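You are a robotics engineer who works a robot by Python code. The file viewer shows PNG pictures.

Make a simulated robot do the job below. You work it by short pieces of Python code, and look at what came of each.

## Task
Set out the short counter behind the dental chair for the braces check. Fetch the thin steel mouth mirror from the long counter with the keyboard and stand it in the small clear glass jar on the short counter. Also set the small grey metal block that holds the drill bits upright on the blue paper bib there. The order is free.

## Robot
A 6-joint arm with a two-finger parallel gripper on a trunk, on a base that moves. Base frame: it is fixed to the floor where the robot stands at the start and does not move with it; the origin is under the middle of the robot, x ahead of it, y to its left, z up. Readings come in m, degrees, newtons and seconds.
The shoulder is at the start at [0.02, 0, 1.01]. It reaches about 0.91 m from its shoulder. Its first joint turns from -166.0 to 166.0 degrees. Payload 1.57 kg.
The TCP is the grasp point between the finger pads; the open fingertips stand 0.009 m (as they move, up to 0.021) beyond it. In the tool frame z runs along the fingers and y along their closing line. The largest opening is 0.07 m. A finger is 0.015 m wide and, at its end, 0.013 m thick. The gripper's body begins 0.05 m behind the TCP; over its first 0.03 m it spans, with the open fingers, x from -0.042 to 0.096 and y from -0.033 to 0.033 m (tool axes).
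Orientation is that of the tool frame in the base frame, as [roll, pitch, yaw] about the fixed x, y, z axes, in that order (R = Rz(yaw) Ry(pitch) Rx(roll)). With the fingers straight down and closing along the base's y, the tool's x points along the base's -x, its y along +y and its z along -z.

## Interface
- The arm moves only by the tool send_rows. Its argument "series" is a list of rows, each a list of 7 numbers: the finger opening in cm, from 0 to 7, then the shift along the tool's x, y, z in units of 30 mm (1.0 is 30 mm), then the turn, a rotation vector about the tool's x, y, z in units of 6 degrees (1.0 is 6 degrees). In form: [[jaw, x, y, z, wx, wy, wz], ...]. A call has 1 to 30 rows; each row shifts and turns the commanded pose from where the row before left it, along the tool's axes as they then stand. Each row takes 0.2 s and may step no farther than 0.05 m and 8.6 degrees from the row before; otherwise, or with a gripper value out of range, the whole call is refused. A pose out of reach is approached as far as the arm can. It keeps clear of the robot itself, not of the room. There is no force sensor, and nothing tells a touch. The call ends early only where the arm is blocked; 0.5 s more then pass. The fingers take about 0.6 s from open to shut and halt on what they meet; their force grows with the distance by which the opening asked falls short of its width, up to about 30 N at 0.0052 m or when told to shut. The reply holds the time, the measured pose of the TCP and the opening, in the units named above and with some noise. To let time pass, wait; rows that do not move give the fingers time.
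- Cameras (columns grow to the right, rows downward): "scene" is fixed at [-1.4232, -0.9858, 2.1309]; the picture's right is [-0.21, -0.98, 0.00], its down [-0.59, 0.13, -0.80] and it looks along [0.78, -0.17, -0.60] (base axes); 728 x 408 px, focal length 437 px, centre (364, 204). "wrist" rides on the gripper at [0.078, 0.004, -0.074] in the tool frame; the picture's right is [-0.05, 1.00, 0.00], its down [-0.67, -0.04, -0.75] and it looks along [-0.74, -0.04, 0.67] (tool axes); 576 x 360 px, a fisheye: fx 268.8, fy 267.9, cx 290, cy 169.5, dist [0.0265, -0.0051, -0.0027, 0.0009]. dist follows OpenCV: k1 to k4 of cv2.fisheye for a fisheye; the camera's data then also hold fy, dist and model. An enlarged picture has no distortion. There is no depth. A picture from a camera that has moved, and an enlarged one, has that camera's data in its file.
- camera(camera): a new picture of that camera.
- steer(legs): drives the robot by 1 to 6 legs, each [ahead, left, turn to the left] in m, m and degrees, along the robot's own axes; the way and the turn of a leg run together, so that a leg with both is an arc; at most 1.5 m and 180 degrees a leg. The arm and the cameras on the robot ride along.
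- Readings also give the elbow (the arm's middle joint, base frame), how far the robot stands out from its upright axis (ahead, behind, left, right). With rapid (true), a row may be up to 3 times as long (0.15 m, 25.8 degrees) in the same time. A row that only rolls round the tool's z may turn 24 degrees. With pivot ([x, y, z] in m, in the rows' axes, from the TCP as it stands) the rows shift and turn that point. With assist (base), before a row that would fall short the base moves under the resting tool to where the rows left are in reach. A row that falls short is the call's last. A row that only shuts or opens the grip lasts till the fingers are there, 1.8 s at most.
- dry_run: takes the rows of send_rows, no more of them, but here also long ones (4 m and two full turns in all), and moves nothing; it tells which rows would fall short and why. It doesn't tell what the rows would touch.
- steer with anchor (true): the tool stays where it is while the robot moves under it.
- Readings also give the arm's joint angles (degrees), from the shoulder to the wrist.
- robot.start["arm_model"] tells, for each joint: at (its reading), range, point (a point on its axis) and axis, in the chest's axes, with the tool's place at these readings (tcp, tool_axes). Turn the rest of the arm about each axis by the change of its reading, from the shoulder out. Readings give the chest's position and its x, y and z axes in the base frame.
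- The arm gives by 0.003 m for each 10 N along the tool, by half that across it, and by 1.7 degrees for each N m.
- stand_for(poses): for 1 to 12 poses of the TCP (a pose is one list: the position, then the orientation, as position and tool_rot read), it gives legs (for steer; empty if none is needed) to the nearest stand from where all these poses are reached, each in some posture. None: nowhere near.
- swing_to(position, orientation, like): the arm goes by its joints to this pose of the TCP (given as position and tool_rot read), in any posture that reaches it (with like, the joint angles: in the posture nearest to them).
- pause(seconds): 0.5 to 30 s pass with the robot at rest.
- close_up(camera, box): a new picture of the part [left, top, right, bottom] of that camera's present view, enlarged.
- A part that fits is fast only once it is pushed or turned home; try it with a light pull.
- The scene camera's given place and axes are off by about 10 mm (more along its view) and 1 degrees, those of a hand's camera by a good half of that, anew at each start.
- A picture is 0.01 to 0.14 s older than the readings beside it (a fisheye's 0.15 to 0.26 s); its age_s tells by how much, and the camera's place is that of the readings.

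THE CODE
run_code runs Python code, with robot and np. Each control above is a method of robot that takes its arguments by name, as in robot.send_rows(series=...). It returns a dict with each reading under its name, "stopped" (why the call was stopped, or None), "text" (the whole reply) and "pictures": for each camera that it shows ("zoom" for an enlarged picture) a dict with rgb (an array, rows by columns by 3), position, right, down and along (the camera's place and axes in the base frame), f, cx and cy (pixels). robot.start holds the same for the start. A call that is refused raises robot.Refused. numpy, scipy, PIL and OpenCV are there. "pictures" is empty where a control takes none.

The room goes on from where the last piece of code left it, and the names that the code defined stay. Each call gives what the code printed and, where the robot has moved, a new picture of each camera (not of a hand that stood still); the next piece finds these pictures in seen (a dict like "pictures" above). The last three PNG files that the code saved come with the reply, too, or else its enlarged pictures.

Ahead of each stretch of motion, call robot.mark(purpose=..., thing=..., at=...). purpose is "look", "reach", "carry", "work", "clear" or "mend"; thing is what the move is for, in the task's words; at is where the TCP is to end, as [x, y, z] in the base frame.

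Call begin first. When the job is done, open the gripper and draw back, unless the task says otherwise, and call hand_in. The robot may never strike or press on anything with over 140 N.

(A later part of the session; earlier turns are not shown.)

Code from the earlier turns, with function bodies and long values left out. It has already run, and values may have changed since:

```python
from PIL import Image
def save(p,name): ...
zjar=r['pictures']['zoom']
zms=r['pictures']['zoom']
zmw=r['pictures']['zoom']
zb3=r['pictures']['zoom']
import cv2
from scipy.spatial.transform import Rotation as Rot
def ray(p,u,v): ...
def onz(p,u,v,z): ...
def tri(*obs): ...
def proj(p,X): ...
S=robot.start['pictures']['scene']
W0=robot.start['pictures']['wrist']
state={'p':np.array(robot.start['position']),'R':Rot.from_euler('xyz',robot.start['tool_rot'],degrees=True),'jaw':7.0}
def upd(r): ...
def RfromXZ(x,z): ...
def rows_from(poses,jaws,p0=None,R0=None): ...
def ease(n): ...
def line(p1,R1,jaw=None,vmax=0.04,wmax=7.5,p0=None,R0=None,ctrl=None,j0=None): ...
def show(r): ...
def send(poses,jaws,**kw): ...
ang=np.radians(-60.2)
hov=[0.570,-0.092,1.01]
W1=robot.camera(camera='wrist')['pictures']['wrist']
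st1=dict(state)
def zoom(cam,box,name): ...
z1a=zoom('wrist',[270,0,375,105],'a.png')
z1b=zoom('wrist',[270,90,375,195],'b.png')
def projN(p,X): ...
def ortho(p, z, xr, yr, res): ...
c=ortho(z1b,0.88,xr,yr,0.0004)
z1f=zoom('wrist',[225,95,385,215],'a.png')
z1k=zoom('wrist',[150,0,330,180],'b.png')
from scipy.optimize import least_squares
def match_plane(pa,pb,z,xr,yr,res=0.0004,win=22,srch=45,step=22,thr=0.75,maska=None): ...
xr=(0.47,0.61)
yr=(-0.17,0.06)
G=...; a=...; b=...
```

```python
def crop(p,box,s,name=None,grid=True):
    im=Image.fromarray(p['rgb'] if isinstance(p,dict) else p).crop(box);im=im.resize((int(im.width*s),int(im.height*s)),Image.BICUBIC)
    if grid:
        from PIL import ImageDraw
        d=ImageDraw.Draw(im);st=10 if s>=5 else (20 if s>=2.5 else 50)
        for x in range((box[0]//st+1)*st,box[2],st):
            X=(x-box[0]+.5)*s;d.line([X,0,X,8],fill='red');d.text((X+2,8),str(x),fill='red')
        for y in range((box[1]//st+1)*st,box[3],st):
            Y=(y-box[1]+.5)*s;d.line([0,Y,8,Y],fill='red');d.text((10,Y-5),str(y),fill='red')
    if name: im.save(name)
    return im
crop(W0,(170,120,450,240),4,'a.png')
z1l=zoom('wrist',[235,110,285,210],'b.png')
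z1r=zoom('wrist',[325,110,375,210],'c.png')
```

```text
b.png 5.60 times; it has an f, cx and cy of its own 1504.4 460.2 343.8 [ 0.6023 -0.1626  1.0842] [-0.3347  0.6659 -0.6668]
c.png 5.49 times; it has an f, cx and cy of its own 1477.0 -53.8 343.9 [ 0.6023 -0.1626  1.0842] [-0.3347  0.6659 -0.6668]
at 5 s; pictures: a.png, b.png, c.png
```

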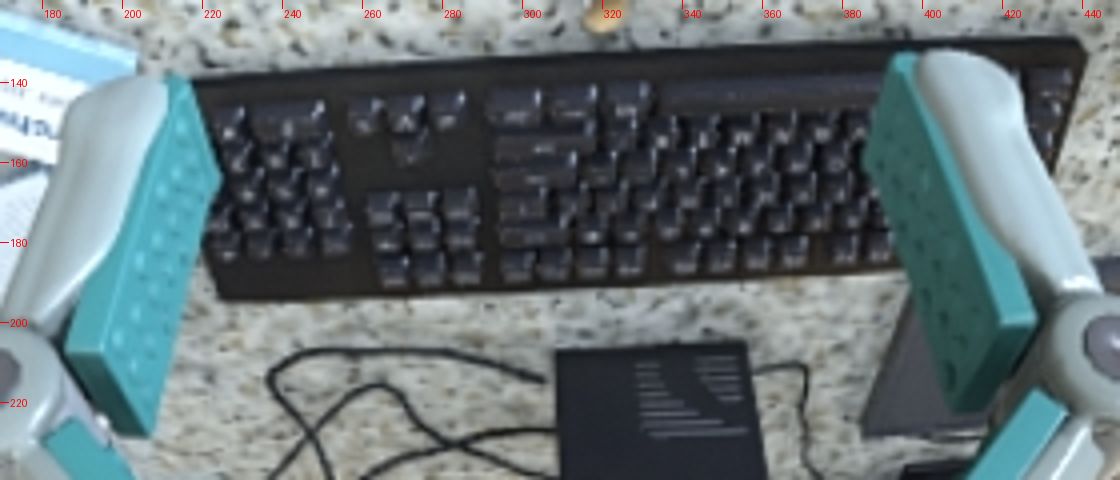

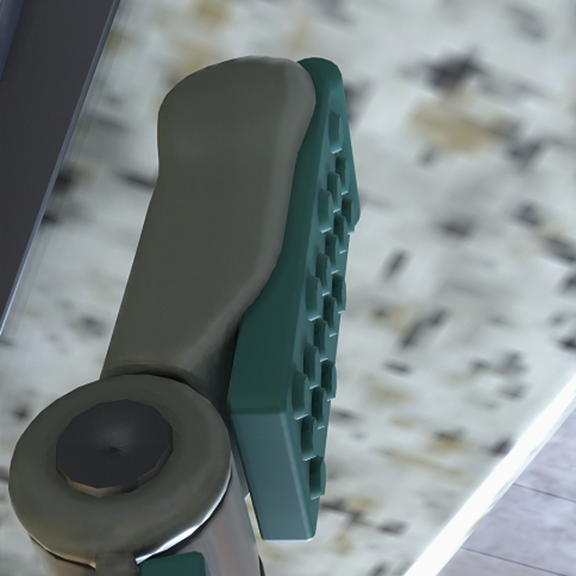

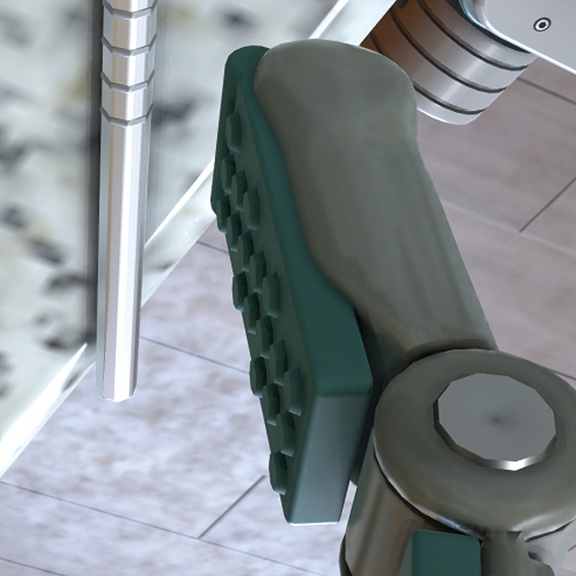

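```python
# nominal mount from the first picture
Rt0=Rot.from_euler('xyz',robot.start['tool_rot'],degrees=True)
def camM(p): return np.c_[p['right'],p['down'],p['along']]
Mn=Rt0.inv().as_matrix()@camM(W0); U,_,Vt=np.linalg.svd(Mn);Mn=U@Vt
tn=np.array([0.078,0.004,-0.074])
print(Mn,Rt0.inv().apply(W0['position']-np.array(robot.start['position'])), st1['R'].inv().apply(W1['position']-st1['p']), st1['R'].inv().as_matrix()@camM(W1))
def fix(p,cal,extra=None):
    # corrected camera; cal = mount shift (tool axes, m) and turn (tool axes, rad)
    M=camM(p);U,_,Vt=np.linalg.svd(M);M=U@Vt;Rt=M@Mn.T
    M2=Rt@Rot.from_rotvec(cal[3:6]).as_matrix()@Mn;pos=np.array(p['position'])+Rt@cal[:3]
    if extra is not None:
        M2=Rot.from_rotvec(extra[3:]).as_matrix()@M2;pos=pos+extra[:3]
    q=dict(p);q.update(position=pos,right=M2[:,0],down=M2[:,1],along=M2[:,2]);return q
def toolcam(p,cal):
    M2=Rot.from_rotvec(cal[3:6]).as_matrix()@Mn;q=dict(p);q.update(position=tn+cal[:3],right=M2[:,0],down=M2[:,1],along=M2[:,2]);return q
c4=lambda X,Y:(170+X/4-.5,120+Y/4-.5)
FO=[(W0,0,-1,1,0,c4(190,76)),(W0,0,-1,-1,0,c4(223,181)),(W0,0,-1,1,1,c4(103,355)),(W0,0,-1,-1,1,c4(151,436)),
    (W0,0,1,1,0,c4(893,55)),(W0,0,1,-1,0,c4(862,160)),(W0,0,1,1,1,c4(1000,326)),(W0,0,1,-1,1,c4(953,411)),
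    (z1l,1,-1,1,0,(339,60)),(z1l,1,-1,-1,0,(361,218)),(z1l,1,-1,1,1,(288,411)),(z1l,1,-1,-1,1,(314,540)),
    (z1r,1,1,1,0,(226,47)),(z1r,1,1,-1,0,(210,205)),(z1r,1,1,1,1,(315,394)),(z1r,1,1,-1,1,(287,523))]
GG=[g for g in G if abs(g[5][0]+0.0033)<0.0006 and abs(g[5][1]+0.01185)<0.0003 and 0.51<g[4][0]<0.586]
print(len(GG))
def res(x):
    cal=x[:6];zc,w,L,e,zt1,o0,o1=x[6:13];ex=x[13:19];ex0=x[19:25];out=[]
    for p,k,sy,sx,bs,uv in FO:
        X=[sx*w,sy*([o0,o1][k]/2+e),[0.009,zt1][k]-bs*L]
        out+=list((proj(toolcam(p,cal),X)-uv)/p['f']/0.0025)
    for pa,ua,pb,ub,_,_ in GG[::2]:
        out+=list((onz(fix(pa,cal,ex0),*ua,zc)-onz(fix(pb,cal,ex),*ub,zc))[:2]/0.0002)
    out+=list(cal[:3]/0.006)+list(cal[3:]/0.0105)+[(w-0.0075)/0.001,(e-0.0005)/0.001,(zt1-0.0195)/0.002,(o0-0.0697)/0.0004,(o1-0.0298)/0.0004]
    out+=list(ex[:3]/0.0007)+list(ex[3:]/0.002)+list(ex0[:3]/0.0007)+list(ex0[3:]/0.002)
    return np.array(out)
x0=np.r_[np.zeros(6),0.918,0.0075,0.04,0.0005,0.0195,0.0697,0.0298,np.zeros(12)]
s=least_squares(res,x0,x_scale=1e-3);x=s.x;sd=np.sqrt(np.diag(np.linalg.inv(s.jac.T@s.jac)))
print('cal',x[:3]*1000,np.degrees(x[3:6]),'sd',sd[:3]*1000,np.degrees(sd[3:6]));print(x[6:13],sd[6:13]);print(x[13:]);print(s.fun[:32].round(1),np.std(s.fun[32:]))
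cal=x[:6].copy();ex1=x[13:19].copy();ex0=x[19:25].copy();zc=x[6]
for n,a,b in [('head',(91,399),(z1a,287,106)),('neck/head',(112,383),(z1a,279,187)),('neck',(184,346),(z1a,271,422)),('ring',(306,286),(z1b,277,229)),('end',(474,203),(z1b,269,487))]:
    print(n,tri((fix(zmw,cal,ex0),*a),(fix(b[0],cal,ex1),*b[1:])),onz(fix(b[0],cal),*b[1:],zc+0.0035))
print('dia',np.linalg.norm(onz(fix(z1b,cal),252,240,zc+.003)-onz(fix(z1b,cal),300,240,zc+.003)))
```

```text
[[-0.0537 -0.6659 -0.7441]
 [ 0.9986 -0.0356 -0.0401]
 [ 0.0002 -0.7452  0.6669]] [ 0.0796  0.0031 -0.0724] [ 0.0787  0.0058 -0.073 ] [[-0.0522 -0.6659 -0.7442]
 [ 0.9986 -0.0357 -0.0382]
 [-0.0012 -0.7452  0.6669]]
118
cal [-3.1462 -5.905   4.3991] [ 0.2656  0.1722 -0.1028] sd [0.7877 0.3169 0.8311] [0.0911 0.0949 0.1814]
[0.9145 0.0072 0.0327 0.0007 0.0195 0.0698 0.0297] [0.001  0.0001 0.0004 0.0003 0.0002 0.0004 0.0003]
[-0.0001 -0.0002 -0.0001  0.0007 -0.0001 -0.0002  0.0001  0.0002  0.0001
  0.0002 -0.0018  0.0007]
[-2.3  0.8 -2.6 -1.6  2.1 -1.4  3.2  1.5  1.9  0.2  2.9 -1.4 -0.9 -0.7
 -2.2  2.  -2.8  0.8 -3.1 -2.8  1.3 -0.9  2.2  1.8  2.6  1.4  2.5 -2.2
 -2.5 -0.8 -2.5  2.2] 0.4548408896696264
head (array([ 0.5706, -0.1283,  0.9218]), [0.0004, 0.0004]) [ 0.5698 -0.1279  0.918 ]
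neck/head (array([ 0.5658, -0.1198,  0.9183]), [0.0002, 0.0002]) [ 0.5657 -0.1198  0.918 ]
neck (array([ 0.5497, -0.0928,  0.9184]), [0.0001, 0.0001]) [ 0.5495 -0.0925  0.918 ]
ring (array([ 0.5249, -0.0509,  0.9196]), [0.0005, 0.0005]) [ 0.5241 -0.0491  0.918 ]
end (array([0.4948, 0.0003, 0.9197]), [0.0002, 0.0002]) [0.4936 0.0023 0.918 ]
dia 0.007209269484301099
at 5 s; pictures: none, as the robot has not moved
```

```python
def res(x):
    cal=x[:6];zc,w,L,e,zt1,o0,o1=x[6:13];ex=x[13:19];ex0=x[19:25];e2=x[25];out=[]
    for p,k,sy,sx,bs,uv in FO:
        X=[sx*w,sy*([o0,o1][k]/2+e+bs*e2),[0.009,zt1][k]-bs*L]
        out+=list((proj(toolcam(p,cal),X)-uv)/p['f']/0.0025)
    for pa,ua,pb,ub,_,_ in GG[::2]:
        out+=list((onz(fix(pa,cal,ex0),*ua,zc)-onz(fix(pb,cal,ex),*ub,zc))[:2]/0.0002)
    out+=list(cal[:3]/0.006)+list(cal[3:]/0.0105)+[(w-0.0075)/0.001,(e-0.0005)/0.001,(zt1-0.0195)/0.002,(o0-0.0697)/0.0004,(o1-0.0298)/0.0004,e2/0.002]
    out+=list(ex[:3]/0.0007)+list(ex[3:]/0.002)+list(ex0[:3]/0.0007)+list(ex0[3:]/0.002)
    return np.array(out)
s=least_squares(res,np.r_[x[:25],0],x_scale=1e-3);x=s.x;sd=np.sqrt(np.diag(np.linalg.inv(s.jac.T@s.jac)))
print('cal',x[:3]*1000,np.degrees(x[3:6]),'sd',sd[:3]*1000,np.degrees(sd[3:6]));print(x[6:13],sd[6:13]);print(x[13:]);print(s.fun[:32].round(1),np.std(s.fun[32:]))
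cal=x[:6].copy();ex1=x[13:19].copy();ex0=x[19:25].copy();zc=x[6]
Mhead=onz(fix(z1a,cal),287,106,zc+0.006);Mneck=onz(fix(z1a,cal),271,422,zc+0.005);Mend=onz(fix(z1b,cal),269,487,zc+0.0035);print(Mhead,Mneck,Mend)
zs3=zoom('scene',[440,120,728,408],'a.png')
zs4=zoom('scene',[150,120,300,210],'b.png')
crop(W0,(0,90,240,270),4,'c.png')
```

```text
cal [-2.8385 -5.9195  4.6916] [ 0.2574  0.0483 -0.102 ] sd [0.7912 0.3198 0.8286] [0.0914 0.0957 0.1824]
[ 0.9143  0.0072  0.0324 -0.      0.0195  0.0698  0.0296] [0.001  0.0001 0.0004 0.0003 0.0002 0.0004 0.0003]
[-0.0001 -0.0001 -0.     -0.0009 -0.0007 -0.0001  0.0001  0.0001  0.
 -0.0001 -0.0005  0.0004  0.0013]
[ 0.2  1.4 -0.2 -1.  -0.  -1.7  1.3  1.1 -0.5  0.9  0.6 -0.7  1.2 -1.2
 -0.4  1.5 -0.   1.3 -0.5 -2.3 -1.  -1.2  0.2  1.4 -0.2  2.  -0.1 -1.6
 -0.1 -1.3 -0.4  1.7] 0.4520119055358864
[ 0.5703 -0.1283  0.9203] [ 0.55   -0.093   0.9193] [0.4934 0.0027 0.9178]
a.png 1.42 times; it has an f, cx and cy of its own 619.7 212.3 119.0 [-1.4232 -0.9858  2.1309] [ 0.7799 -0.1712 -0.602 ]
b.png 4.53 times; it has an f, cx and cy of its own 1983.1 994.1 380.8 [-1.4232 -0.9858  2.1309] [ 0.7799 -0.1712 -0.602 ]
at 5 s; pictures: a.png, b.png, c.png
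```

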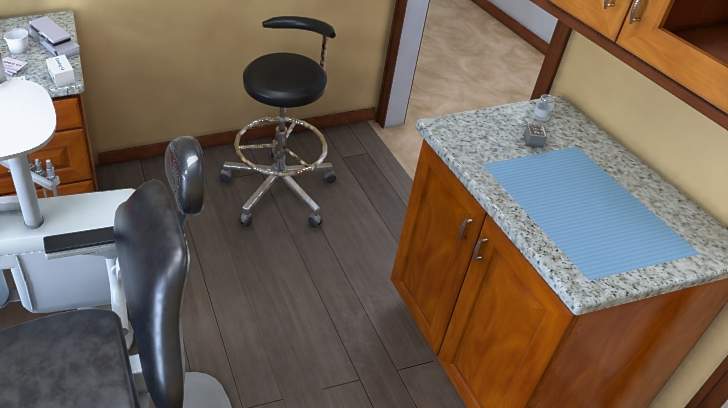

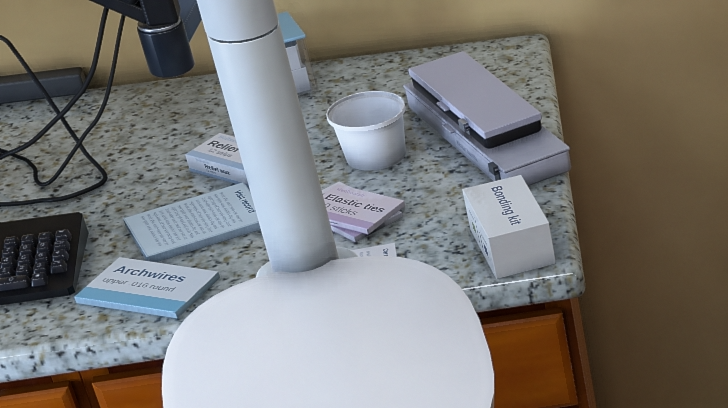

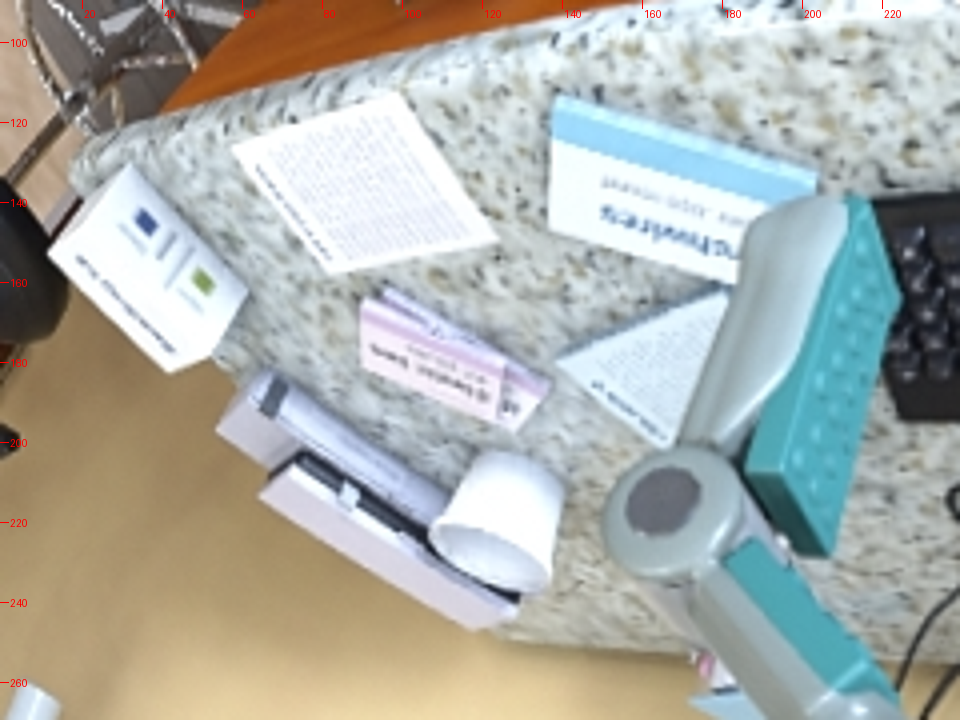

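```python
W0c=fix(W0,cal,ex0)
cw=lambda X,Y:(X/4-.5,90+Y/4-.5)
pts=[(zms,(408,169),Mhead),(zms,(173,266),Mend),(zms,(349,198),Mneck),
 (zs4,(177,319),onz(W0c,*cw(556,97),zc)),(zs4,(394,243),onz(W0c,*cw(329,274),zc+.001)),
 (zs4,(497,278),onz(W0c,*cw(130,166),zc)),
 (zb3,(401,163),np.array([0.3686,-0.1621+0.041,1.1996])),(zb3,(508,152),np.array([0.3686,-0.1621-0.041,1.1996]))]
def sfix(p,e):
    M=camM(p);U,_,Vt=np.linalg.svd(M);M=Rot.from_rotvec(e[3:]).as_matrix()@(U@Vt)
    q=dict(p);q.update(position=np.array(p['position'])+e[:3],right=M[:,0],down=M[:,1],along=M[:,2]);return q
verts=[(zs3,(406,0),(376,120)),(zs3,(423,141),(391,279)),(zs3,(487,214),(438,355)),(zs3,(430,0),(404,123))]
def rs(e):
    out=[]
    for p,uv,X in pts: out+=list((proj(sfix(p,e),X)-uv)/p['f']/0.0012)
    for p,a,b in verts:
        n=np.cross(ray(sfix(p,e),*a)[1],ray(sfix(p,e),*b)[1]);out.append(n[2]/np.linalg.norm(n)/0.01)
    return np.r_[out,e[:3]/0.012,e[3:]/0.02]
s=least_squares(rs,np.zeros(6),x_scale=1e-2);es=s.x;print(es[:3],np.degrees(es[3:]),s.fun.round(1))
Sc=sfix(S,es)
for n,uv in dict(wall1=(285,236),wall2=(478,204),cab_bl=(491,320),cab_br=(540,400),stool=(412,255),stool_w1=(387,280),stool_w2=(437,280),stool_w3=(373,247),stool_w4=(447,249),unit=(207,335),chairbase=(378,400),longcab=(283,258),robotw=(150,345)).items():
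    print(n,onz(Sc,*uv,0))
for n,uv in dict(c1=(508,207),c2=(606,186),c3=(622,337),c4=(728,312),bib1=(556,236),bib2=(622,223),bib3=(707,298),bib4=(631,317),lc=(272,181),lc2=(266,128)).items():
    print(n,onz(Sc,*uv,zc))
zj=sfix(zjar,es)
jb=onz(zj,337,185,zc);print('jar base',jb)
for h in (0.06,0.07,0.08,0.09): print(h,proj(zj,jb+[0,0,h]))
print('jar dia',np.linalg.norm(onz(zj,305,160,zc+.02)-onz(zj,383,175,zc+.02)),'mouth',np.linalg.norm(onz(zj,336,95,zc+.075)-onz(zj,400,103,zc+.075)))
bb=onz(zj,268,327,zc);bb2=onz(zj,347,335,zc);print(bb,bb2,np.linalg.norm(bb-bb2))
for h in (0.03,0.04,0.05): print(h,proj(zj,bb+[0,0,h]))
```

```text
[ 0.0171 -0.0005  0.0231] [ 0.9628 -0.3202  0.5351] [ 0.3  0.6 -1.1  0.5 -0.7 -0.4  0.9 -0.3 -1.1  0.3 -0.   0.5  0.7 -0.5
  0.7 -1.   5.5 -0.6 -0.2  0.   1.4 -0.   1.9  0.8 -0.3  0.5]
wall1 [ 1.1532 -0.878   0.    ]
wall2 [ 1.1977 -2.4419  0.    ]
cab_bl [ 0.096  -2.0443  0.    ]
cab_br [-0.4243 -2.0706  0.    ]
stool [ 0.7434 -1.7456  0.    ]
stool_w1 [ 0.5505 -1.5142  0.    ]
stool_w2 [ 0.4771 -1.8374  0.    ]
stool_w3 [ 0.8866 -1.495   0.    ]
stool_w4 [ 0.747 -2.008  0.   ]
unit [ 0.3598 -0.37    0.    ]
chairbase [-0.247  -1.2641  0.    ]
longcab [ 0.9175 -0.849   0.    ]
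robotw [ 0.3604 -0.0503  0.    ]
c1 [ 0.0395 -1.949   0.9143]
c2 [ 0.0873 -2.4915  0.9143]
c3 [-0.7006 -1.9871  0.9143]
c4 [-0.6895 -2.4119  0.9143]
bib1 [-0.1937 -2.0525  0.9143]
bib2 [-0.1801 -2.3788  0.9143]
bib3 [-0.6204 -2.3927  0.9143]
bib4 [-0.6352 -2.0714  0.9143]
lc [ 0.5133 -0.8861  0.9143]
lc2 [ 1.1204 -0.8734  0.9143]
jar base [-0.0194 -2.3629  0.9143]
0.06 [363.736  113.7253]
0.07 [368.2855 101.5969]
0.08 [372.8624  89.3955]
0.09 [377.4669  77.1205]
jar dia 0.048676006079210216 mouth 0.039638363012738285
[-0.1452 -2.2259  0.9143] [-0.1638 -2.27    0.9143] 0.04783639285963909
0.03 [281.43  290.801]
0.04 [285.9633 278.5822]
0.05 [290.5253 266.2859]
at 5 s; pictures: none, as the robot has not moved
```

```python
for i in range(4):
    r=robot.camera(camera='wrist');p=r['pictures']['wrist'];print(r['text'],p['position'],p['right'],p['along'])
u=(Mneck-Mend);u[2]=0;u/=np.linalg.norm(u);print(np.degrees(np.arctan2(u[1],u[0])))
gp=Mend+0.095*u;print(gp)
Rg=RfromXZ(u,[0,0,-1])
# the commanded pose is tracked from here on
cmd={'p':np.array(hov),'R':RfromXZ([np.cos(ang),np.sin(ang),0],[0,0,-1])}
robot.mark(purpose='reach',thing='steel mouth mirror',at=[float(gp[0]),float(gp[1]),0.936])
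ps,js=line([gp[0],gp[1],0.965],Rg,jaw=2.6,vmax=0.022)
r=send(ps,js);show(r);print('target',ps[-1][0])
W2=robot.camera(camera='wrist')['pictures']['wrist'];st2=dict(state)
print(st2['R'].inv().apply(W2['position']-st2['p']))
z2a=zoom('wrist',[220,0,400,180],'a.png')
z2b=zoom('wrist',[240,100,370,230],'b.png')
```

```text
taken [ 0.6023 -0.1626  1.0842] [-0.8925 -0.451  -0.0023] [-0.3347  0.6659 -0.6668]
taken [ 0.6023 -0.1626  1.0842] [-0.8925 -0.451  -0.0023] [-0.3347  0.6659 -0.6668]
taken [ 0.6023 -0.1626  1.0842] [-0.8925 -0.451  -0.0023] [-0.3347  0.6659 -0.6668]
taken [ 0.6023 -0.1626  1.0842] [-0.8925 -0.451  -0.0023] [-0.3347  0.6659 -0.6668]
-59.36577959244238
[ 0.5418 -0.0791  0.9178]
time: 6.0
position: [0.5424, -0.08, 0.9652]
tool_rot: [179.9, 0.2, -59.2]
opening: 0.0257
joint angles: [8.8, 27.7, 0.0, 93.9, 0.0, 58.5, -129.7]
elbow: [0.2171, -0.0305, 1.3118]
joints allow a turn about the tool's z of: [300.0, -40.0]
robot x, y, heading: [0.0011, -0.0027, 0.1]
stands out: [0.602, 0.324, 0.292, 0.285]
chest position: [0.0014, 0.0004, 1.0089]
chest axes: [[1.0, 0.0, -0.0014], [0.0, 1.0, -0.0004], [0.0014, 0.0004, 1.0]]
target [ 0.5418 -0.0791  0.965 ]
[ 0.0775  0.0047 -0.0737]
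a.png 2.63 times; it has an f, cx and cy of its own 707.5 219.2 546.6 [ 0.5783 -0.1491  1.0386] [-0.3485  0.6592 -0.6664]
b.png 4.21 times; it has an f, cx and cy of its own 1131.4 219.6 308.5 [ 0.5783 -0.1491  1.0386] [-0.3485  0.6592 -0.6664]
at 6 s; pictures: scene, wrist, a.png, b.png
```

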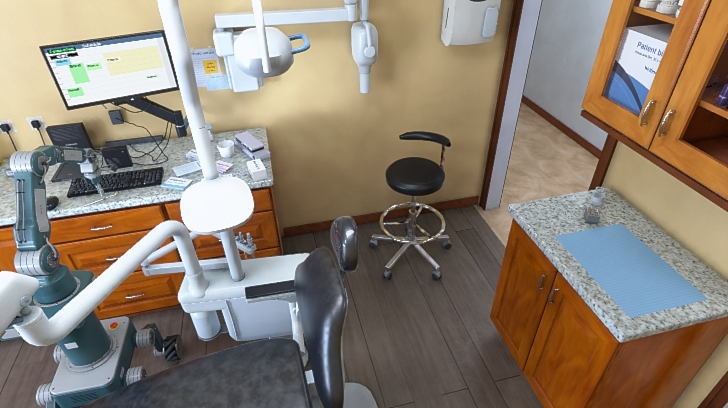

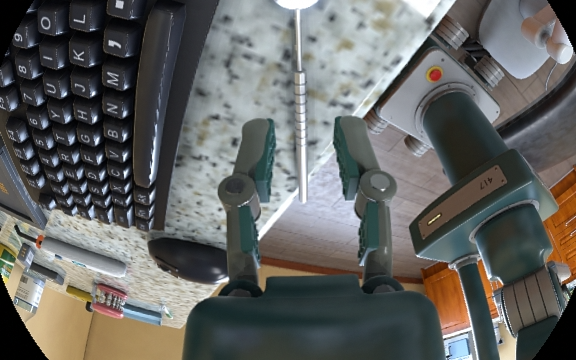

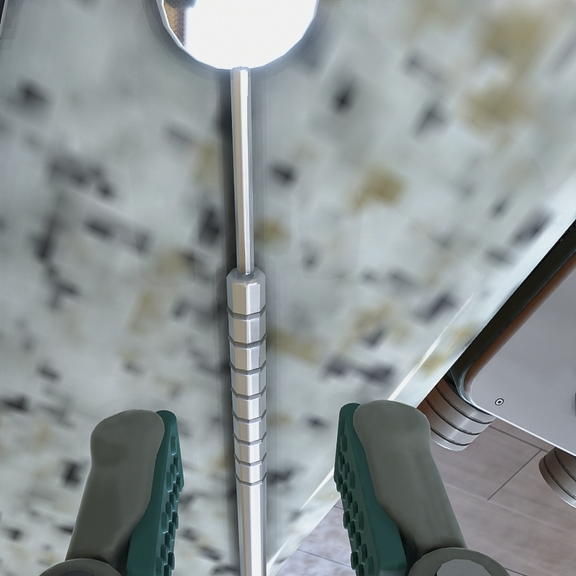

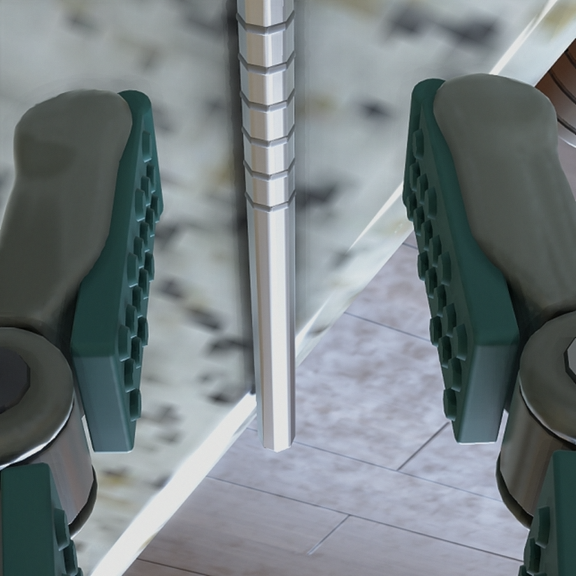

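```python
def plane_height(pairs,z0,xr,yr,**kw):
    obs=[]
    for pa,pb in pairs:
        m,_,_=match_plane(pa,pb,z0,xr,yr,**kw)
        obs+=[(pa,q[0],pb,q[1],q[3]) for q in m]
    d=np.array([o[4][:2] for o in obs]);med=np.median(d,0);obs=[o for o in obs if np.linalg.norm(o[4][:2]-med)<0.0006]
    def f(x): return np.concatenate([(onz(a,*ua,x[0])-onz(b,*ub,x[0]))[:2]-x[1:3] for a,ua,b,ub,_ in obs])
    s=least_squares(f,[z0,0,0],loss='soft_l1',f_scale=1e-4,x_scale=1e-3)
    return s.x,len(obs),np.std(s.fun),med
c=lambda p:fix(p,cal)
print(plane_height([(c(z1a),c(z2a)),(c(z1f),c(z2a)),(c(z1k),c(z2a))],zc,(0.51,0.59),(-0.15,0.02),thr=0.95,srch=15))
print(plane_height([(c(zmw),c(z2a))],zc,(0.51,0.59),(-0.15,0.02),thr=0.95,srch=15))
def tcp_of(p):
    M=camM(p);U,_,Vt=np.linalg.svd(M);Rt=U@Vt@Mn.T
    return np.array(p['position'])-Rt@tn,Rot.from_matrix(Rt)
tp,tR=tcp_of(W2);print(tp,tR.as_euler('xyz',degrees=True))
for n,(p,uv,h) in dict(neck=(z2a,(246,276),.005),end=(z2b,(277,446),.0035),ring=(z2b,(270,200),.0035)).items():
    X=onz(c(p),*uv,zc+h);print(n,X,tR.inv().apply(X-tp))
```

```text
(array([ 0.904 , -0.0017, -0.0001]), 21, np.float64(0.00014790307741016526), array([ 0.0008, -0.0005]))
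(array([ 0.908 ,  0.0052, -0.0015]), 5, np.float64(7.58336172102577e-05), array([0.0014, 0.0004]))
[ 0.5416 -0.0801  0.9647] [179.8682   0.0438 -59.1664]
neck [ 0.5505 -0.0935  0.9193] [ 0.0161 -0.001   0.0454]
end [ 0.4953 -0.0011  0.9178] [-0.0915 -0.0009  0.047 ]
ring [ 0.5259 -0.052   0.9178] [-0.0321 -0.001   0.0469]
at 6 s; pictures: none, as the robot has not moved
```

```python
def getm(pa,pb,ea,eb,**kw):
    A=fix(pa,cal,ea);B=fix(pb,cal,eb)
    m,_,_=match_plane(A,B,zc,(0.505,0.59),(-0.16,0.04),win=18,step=14,thr=0.96,srch=14)
    if not m: return []
    # keep patches clear of the mirror
    nrm=np.array([-u[1],u[0],0]);m=[q for q in m if abs((q[2]-Mend)@nrm)>0.014]
    d=np.array([q[3][:2] for q in m]);med=np.median(d,0)
    m=[q for q in m if np.linalg.norm(q[3][:2]-med)<0.001]
    return [(pa,q[0],pb,q[1]) for q in m]
z2c=zoom('wrist',[170,0,300,130],'a.png');z2d=zoom('wrist',[300,0,430,130],'b.png');z2e=zoom('wrist',[150,100,280,230],'c.png')
V={0:[zmw],1:[z1a,z1f,z1k],2:[z2a,z2c,z2d,z2e]};E={0:ex0,1:ex1,2:np.zeros(6)}
OB=[]
for i,j in ((0,1),(0,2),(1,2)):
    n=0
    for pa in V[i]:
        for pb in V[j]:
            try: m=getm(pa,pb,E[i],E[j])
            except Exception as e: m=[]
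            OB+=[(i,j)+q for q in m];n+=len(m)
    print(i,j,n)
def camray_local(p,uv):
    q=dict(p);q.update(right=np.array([1,0,0.]),down=np.array([0,1,0.]),along=np.array([0,0,1.]));return ray(q,*uv)[1]
Vi=np.array([[o[0],o[1]] for o in OB]);Ra=np.array([camray_local(o[2],o[3]) for o in OB]);Rb=np.array([camray_local(o[4],o[5]) for o in OB])
base=[zmw,z1a,z2a]
def res3(x):
    cal=x[:6];zc,w,L,e,zt1,o0,o1,e2=x[6:14];ex=x[14:].reshape(3,6);out=[]
    for p,k,sy,sx,bs,uv in FO:
        X=[sx*w,sy*([o0,o1][k]/2+e+bs*e2),[0.009,zt1][k]-bs*L]
        out+=list((proj(toolcam(p,cal),X)-uv)/p['f']/0.0025)
    C=[fix(base[k],cal,ex[k]) for k in range(3)];Ms=np.array([camM(q) for q in C]);Ps=np.array([q['position'] for q in C])
    def hit(idx,Rr):
        d=np.einsum('nij,nj->ni',Ms[idx],Rr);o=Ps[idx];return (o+d*((zc-o[:,2])/d[:,2])[:,None])[:,:2]
    out+=list(((hit(Vi[:,0],Ra)-hit(Vi[:,1],Rb))/0.0002).ravel())
    out+=list(cal[:3]/0.006)+list(cal[3:]/0.0105)+[(w-0.0075)/0.001,(e-0.0005)/0.001,(zt1-0.0195)/0.002,(o0-0.0697)/0.0004,(o1-0.0298)/0.0004,e2/0.002]
    out+=list((ex[:,:3]/0.0007).ravel())+list((ex[:,3:]/0.002).ravel())
    return np.array(out)
s=least_squares(res3,np.r_[cal,zc,.0072,.0324,0,.0195,.0698,.0296,.0013,np.zeros(18)],x_scale=1e-3,loss='soft_l1');x3=s.x;sd=np.sqrt(np.diag(np.linalg.inv(s.jac.T@s.jac)))
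print('cal',x3[:3]*1000,np.degrees(x3[3:6]));print(x3[6:14],sd[6:14]);print(x3[14:].reshape(3,6));print(np.std(s.fun[32:-36]))
```

```text
a.png 3.38 times; it has an f, cx and cy of its own 907.3 519.2 710.6 [ 0.5783 -0.1491  1.0386] [-0.3485  0.6592 -0.6664]
b.png 3.25 times; it has an f, cx and cy of its own 874.1 -19.0 705.6 [ 0.5783 -0.1491  1.0386] [-0.3485  0.6592 -0.6664]
c.png 3.92 times; it has an f, cx and cy of its own 1054.8 614.9 308.3 [ 0.5783 -0.1491  1.0386] [-0.3485  0.6592 -0.6664]
0 1 225
0 2 131
1 2 175
cal [-2.7302 -5.9923  4.4871] [ 0.2756  0.0687 -0.1616]
[0.9134 0.0072 0.0325 0.     0.0195 0.0698 0.0296 0.0013] [0.0012 0.0002 0.0005 0.0003 0.0004 0.0004 0.0004 0.0002]
[[ 0.      0.0002 -0.0002  0.0001 -0.0002  0.002 ]
 [-0.0002  0.0006 -0.0006 -0.0011 -0.0007  0.0009]
 [ 0.0001 -0.0014  0.0035  0.0005  0.0002 -0.0071]]
0.506517484068316
at 6 s; pictures: a.png, b.png, c.png
```

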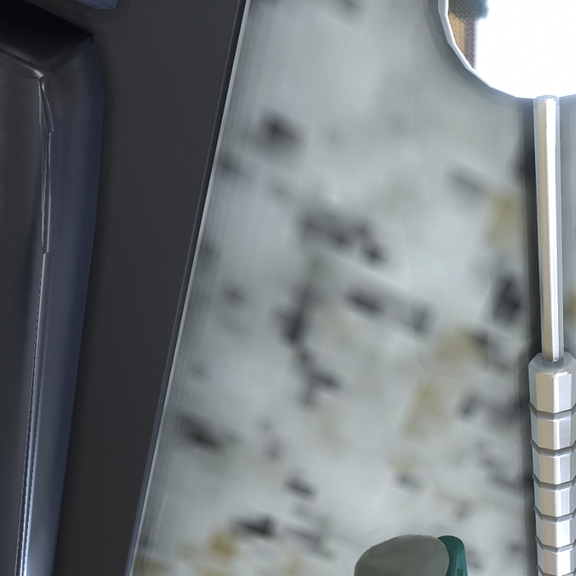

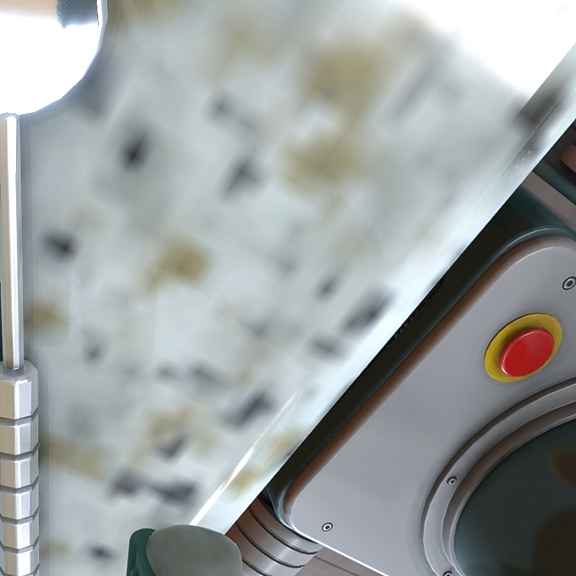

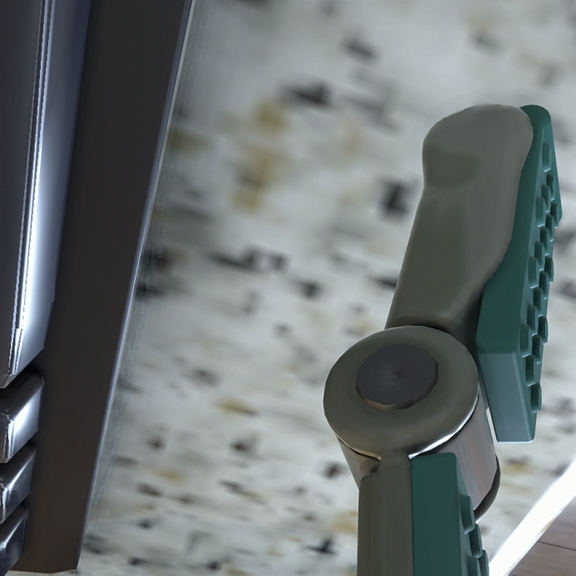

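```python
r=robot.pause(seconds=0.5);show(r);upd(r)
z3a=zoom('wrist',[220,0,400,180],'a.png')
z3c=zoom('wrist',[170,0,300,130],'b.png');z3d=zoom('wrist',[300,0,430,130],'c.png')
V[2]=[z3a,z3c,z3d];base[2]=z3a
OB=[]
for i,j in ((0,1),(0,2),(1,2)):
    n=0
    for pa in V[i]:
        for pb in V[j]:
            try: m=getm(pa,pb,E[i],E[j])
            except Exception as e: m=[]
            OB+=[(i,j)+q for q in m];n+=len(m)
    print(i,j,n)
Vi=np.array([[o[0],o[1]] for o in OB]);Ra=np.array([camray_local(o[2],o[3]) for o in OB]);Rb=np.array([camray_local(o[4],o[5]) for o in OB])
s=least_squares(res3,np.r_[cal,zc,.0072,.0324,0,.0195,.0698,.0296,.0013,np.zeros(18)],x_scale=1e-3,loss='soft_l1');x3=s.x;sd=np.sqrt(np.diag(np.linalg.inv(s.jac.T@s.jac)))
print('cal',x3[:3]*1000,np.degrees(x3[3:6]));print(x3[6:14],sd[6:14]);print(x3[14:].reshape(3,6));print(np.std(s.fun[32:-36]))
print(tcp_of(z3a)[0])
```

```text
time: 6.5
position: [0.5425, -0.0802, 0.9655]
tool_rot: [179.9, 0.2, -59.2]
opening: 0.0257
joint angles: [8.8, 27.7, 0.0, 93.8, 0.0, 58.6, -129.7]
elbow: [0.2171, -0.0305, 1.3118]
robot x, y, heading: [0.0011, -0.0027, 0.1]
stands out: [0.602, 0.324, 0.292, 0.285]
chest position: [0.0014, 0.0004, 1.0089]
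chest axes: [[1.0, 0.0, -0.0014], [0.0, 1.0, -0.0004], [0.0014, 0.0004, 1.0]]
a.png 2.63 times; it has an f, cx and cy of its own 707.5 219.2 546.6 [ 0.5784 -0.1493  1.0388] [-0.3484  0.6595 -0.6661]
b.png 3.38 times; it has an f, cx and cy of its own 907.3 519.2 710.6 [ 0.5784 -0.1493  1.0388] [-0.3484  0.6595 -0.6661]
c.png 3.25 times; it has an f, cx and cy of its own 874.1 -19.0 705.6 [ 0.5784 -0.1493  1.0388] [-0.3484  0.6595 -0.6661]
0 1 225
0 2 133
1 2 154
cal [-3.0458 -6.0031  4.75  ] [ 0.2713  0.0899 -0.1714]
[ 0.913   0.0072  0.0324 -0.0001  0.0195  0.0698  0.0297  0.0013] [0.0011 0.0002 0.0005 0.0003 0.0004 0.0004 0.0004 0.0002]
[[ 0.0001  0.0002 -0.      0.0005 -0.0001  0.0007]
 [ 0.0004  0.0002 -0.0007 -0.0005 -0.0007 -0.0009]
 [-0.0007 -0.0004  0.0008  0.0003  0.      0.0005]]
0.40467692784029347
[ 0.5417 -0.0803  0.9649]
at 7 s; pictures: scene, wrist, a.png, b.png, c.png
```

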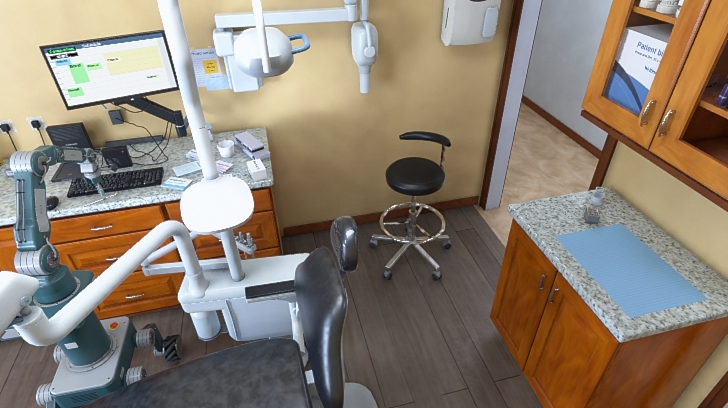

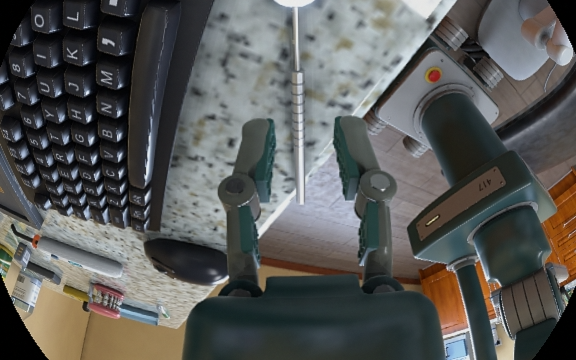

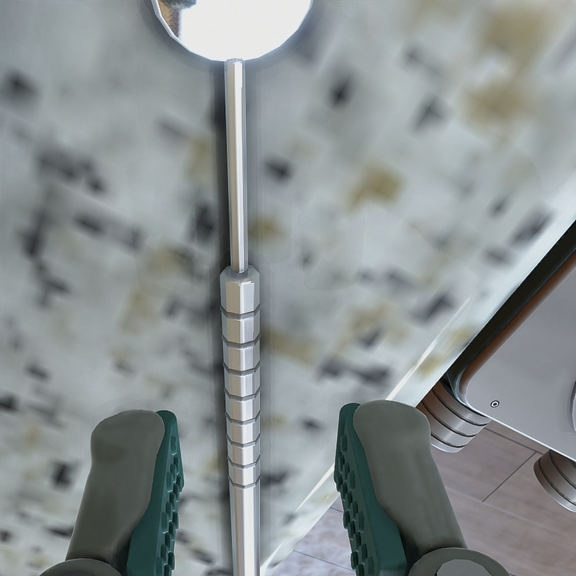

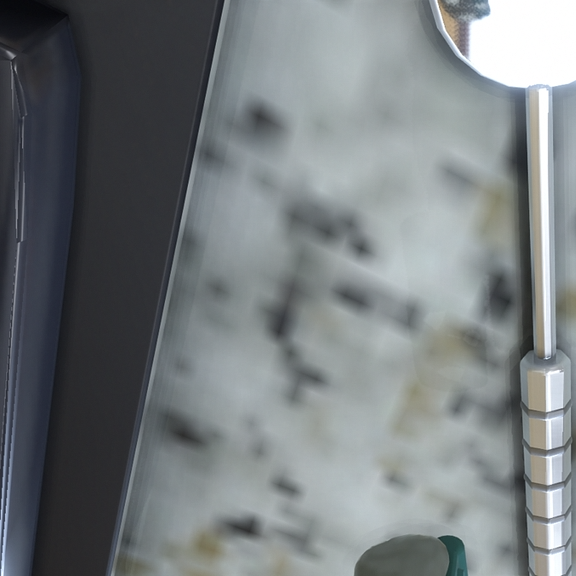

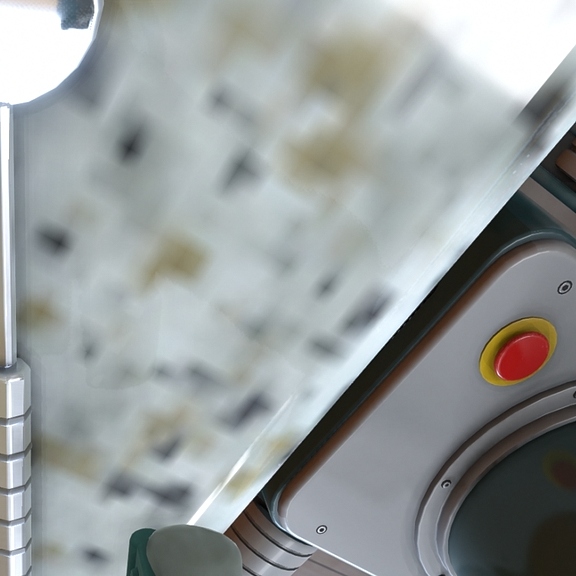

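```python
cal=x3[:6].copy();zc=x3[6];e2_=x3[14:].reshape(3,6)[2]
tp,tR=tcp_of(z3a);tp=tp+e2_[:3]
q=fix(z3a,cal,e2_)
loc={}
for n,(uv,h) in dict(neck=((240,273),.005),ring=((244,480),.0035),low=((245,570),.0035)).items():
    X=onz(q,*uv,zc+h);loc[n]=tR.inv().apply(X-tp);print(n,X,loc[n])
dy=np.mean([loc['neck'][1],loc['ring'][1]]);dz=(tp[2]-zc)-0.0215;print(dy,dz)
robot.mark(purpose='reach',thing='steel mouth mirror',at=[0.5425,-0.079,0.934])
rows=[[2.6,0,dy/0.03*0.6,dz*0.45/0.03,0,0,0],[2.6,0,dy/0.03*0.4,dz*0.35/0.03,0,0,0],[2.6,0,0,dz*0.15/0.03,0,0,0],[2.6,0,0,dz*0.05/0.03,0,0,0],[0,0,0,0,0,0,0],[0,0,0,0,0,0,0]]
r=robot.send_rows(series=rows);upd(r);state['jaw']=0;show(r)
z4=zoom('wrist',[240,60,370,230],'a.png');print(tcp_of(z4)[0])
```

```text
neck [ 0.5505 -0.0929  0.918 ] [ 0.0154 -0.002   0.0477]
ring [ 0.5253 -0.0497  0.9165] [-0.0346 -0.0025  0.0492]
low [ 0.5094 -0.0222  0.9165] [-0.0664 -0.003   0.0492]
-0.0022354523558614663 0.03117818717344497
time: 8.5
position: [0.5435, -0.0783, 0.9349]
tool_rot: [179.9, 0.2, -59.2]
opening: 0.0068
joint angles: [8.7, 30.2, 0.0, 95.2, 0.1, 54.7, -129.6]
elbow: [0.234, -0.0338, 1.3033]
joints allow a turn about the tool's z of: [300.0, -40.0]
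robot x, y, heading: [0.0011, -0.0027, 0.1]
stands out: [0.604, 0.325, 0.292, 0.285]
chest position: [0.0014, 0.0005, 1.0089]
chest axes: [[1.0, 0.0, -0.0014], [0.0, 1.0, -0.0005], [0.0014, 0.0005, 1.0]]
a.png 3.15 times; it has an f, cx and cy of its own 846.6 234.8 375.8 [ 0.5814 -0.1489  1.0085] [-0.35    0.6595 -0.6652]
[ 0.5445 -0.0799  0.9347]
at 9 s; pictures: scene, wrist, a.png
```

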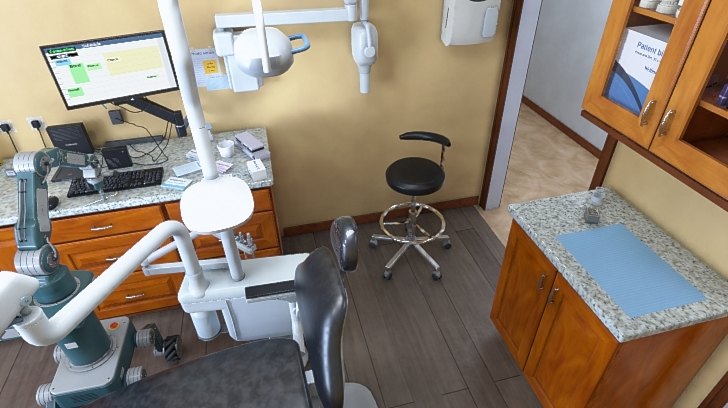

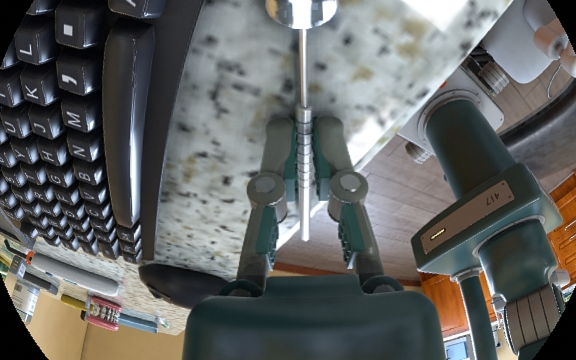

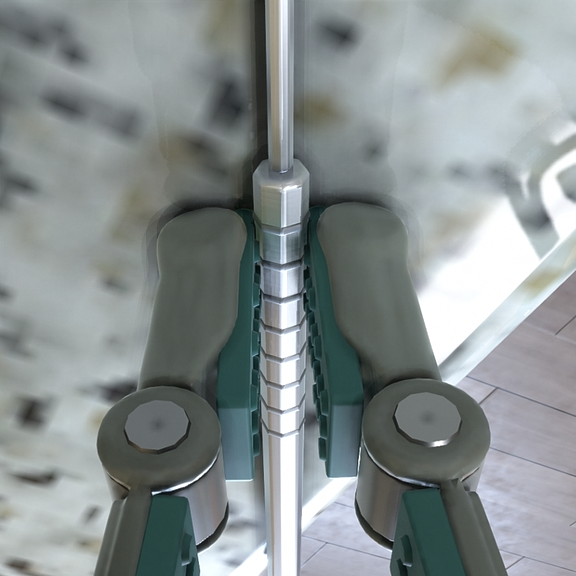

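```python
from PIL import ImageDraw
def floormap(cams,z=0,xr=(-2.6,1.4),yr=(-2.8,3.0),res=0.006,name='a.png',marks=[]):
    out=None
    for p in cams:
        o=ortho(p,z,xr,yr,res)
        out=o if out is None else np.where(out.sum(-1,keepdims=True)>0,out,o)
    im=Image.fromarray(out);d=ImageDraw.Draw(im)
    for x in np.arange(np.ceil(xr[0]*2)/2,xr[1],0.5):
        Y=(xr[1]-x)/res;d.line([0,Y,im.width,Y],fill=(255,255,0));d.text((2,Y),'x%.1f'%x,fill='red')
    for y in np.arange(np.ceil(yr[0]*2)/2,yr[1],0.5):
        X=(yr[1]-y)/res;d.line([X,0,X,im.height],fill=(255,255,0));d.text((X+2,2),'y%.1f'%y,fill='red')
    for m in marks:
        pts=[((yr[1]-q[1])/res,(xr[1]-q[0])/res) for q in m];d.line(pts,fill=(0,255,255),width=2)
    im.save(name);return im
S0c=sfix(S,es)
floormap([S0c],name='a.png')
floormap([fix(W1,cal)],name='b.png')
crop(np.ascontiguousarray(W1['rgb'][::-1,::-1]),(0,0,360,360),3,'c.png',grid=False)
```

```text
at 9 s; pictures: a.png, b.png, c.png
```

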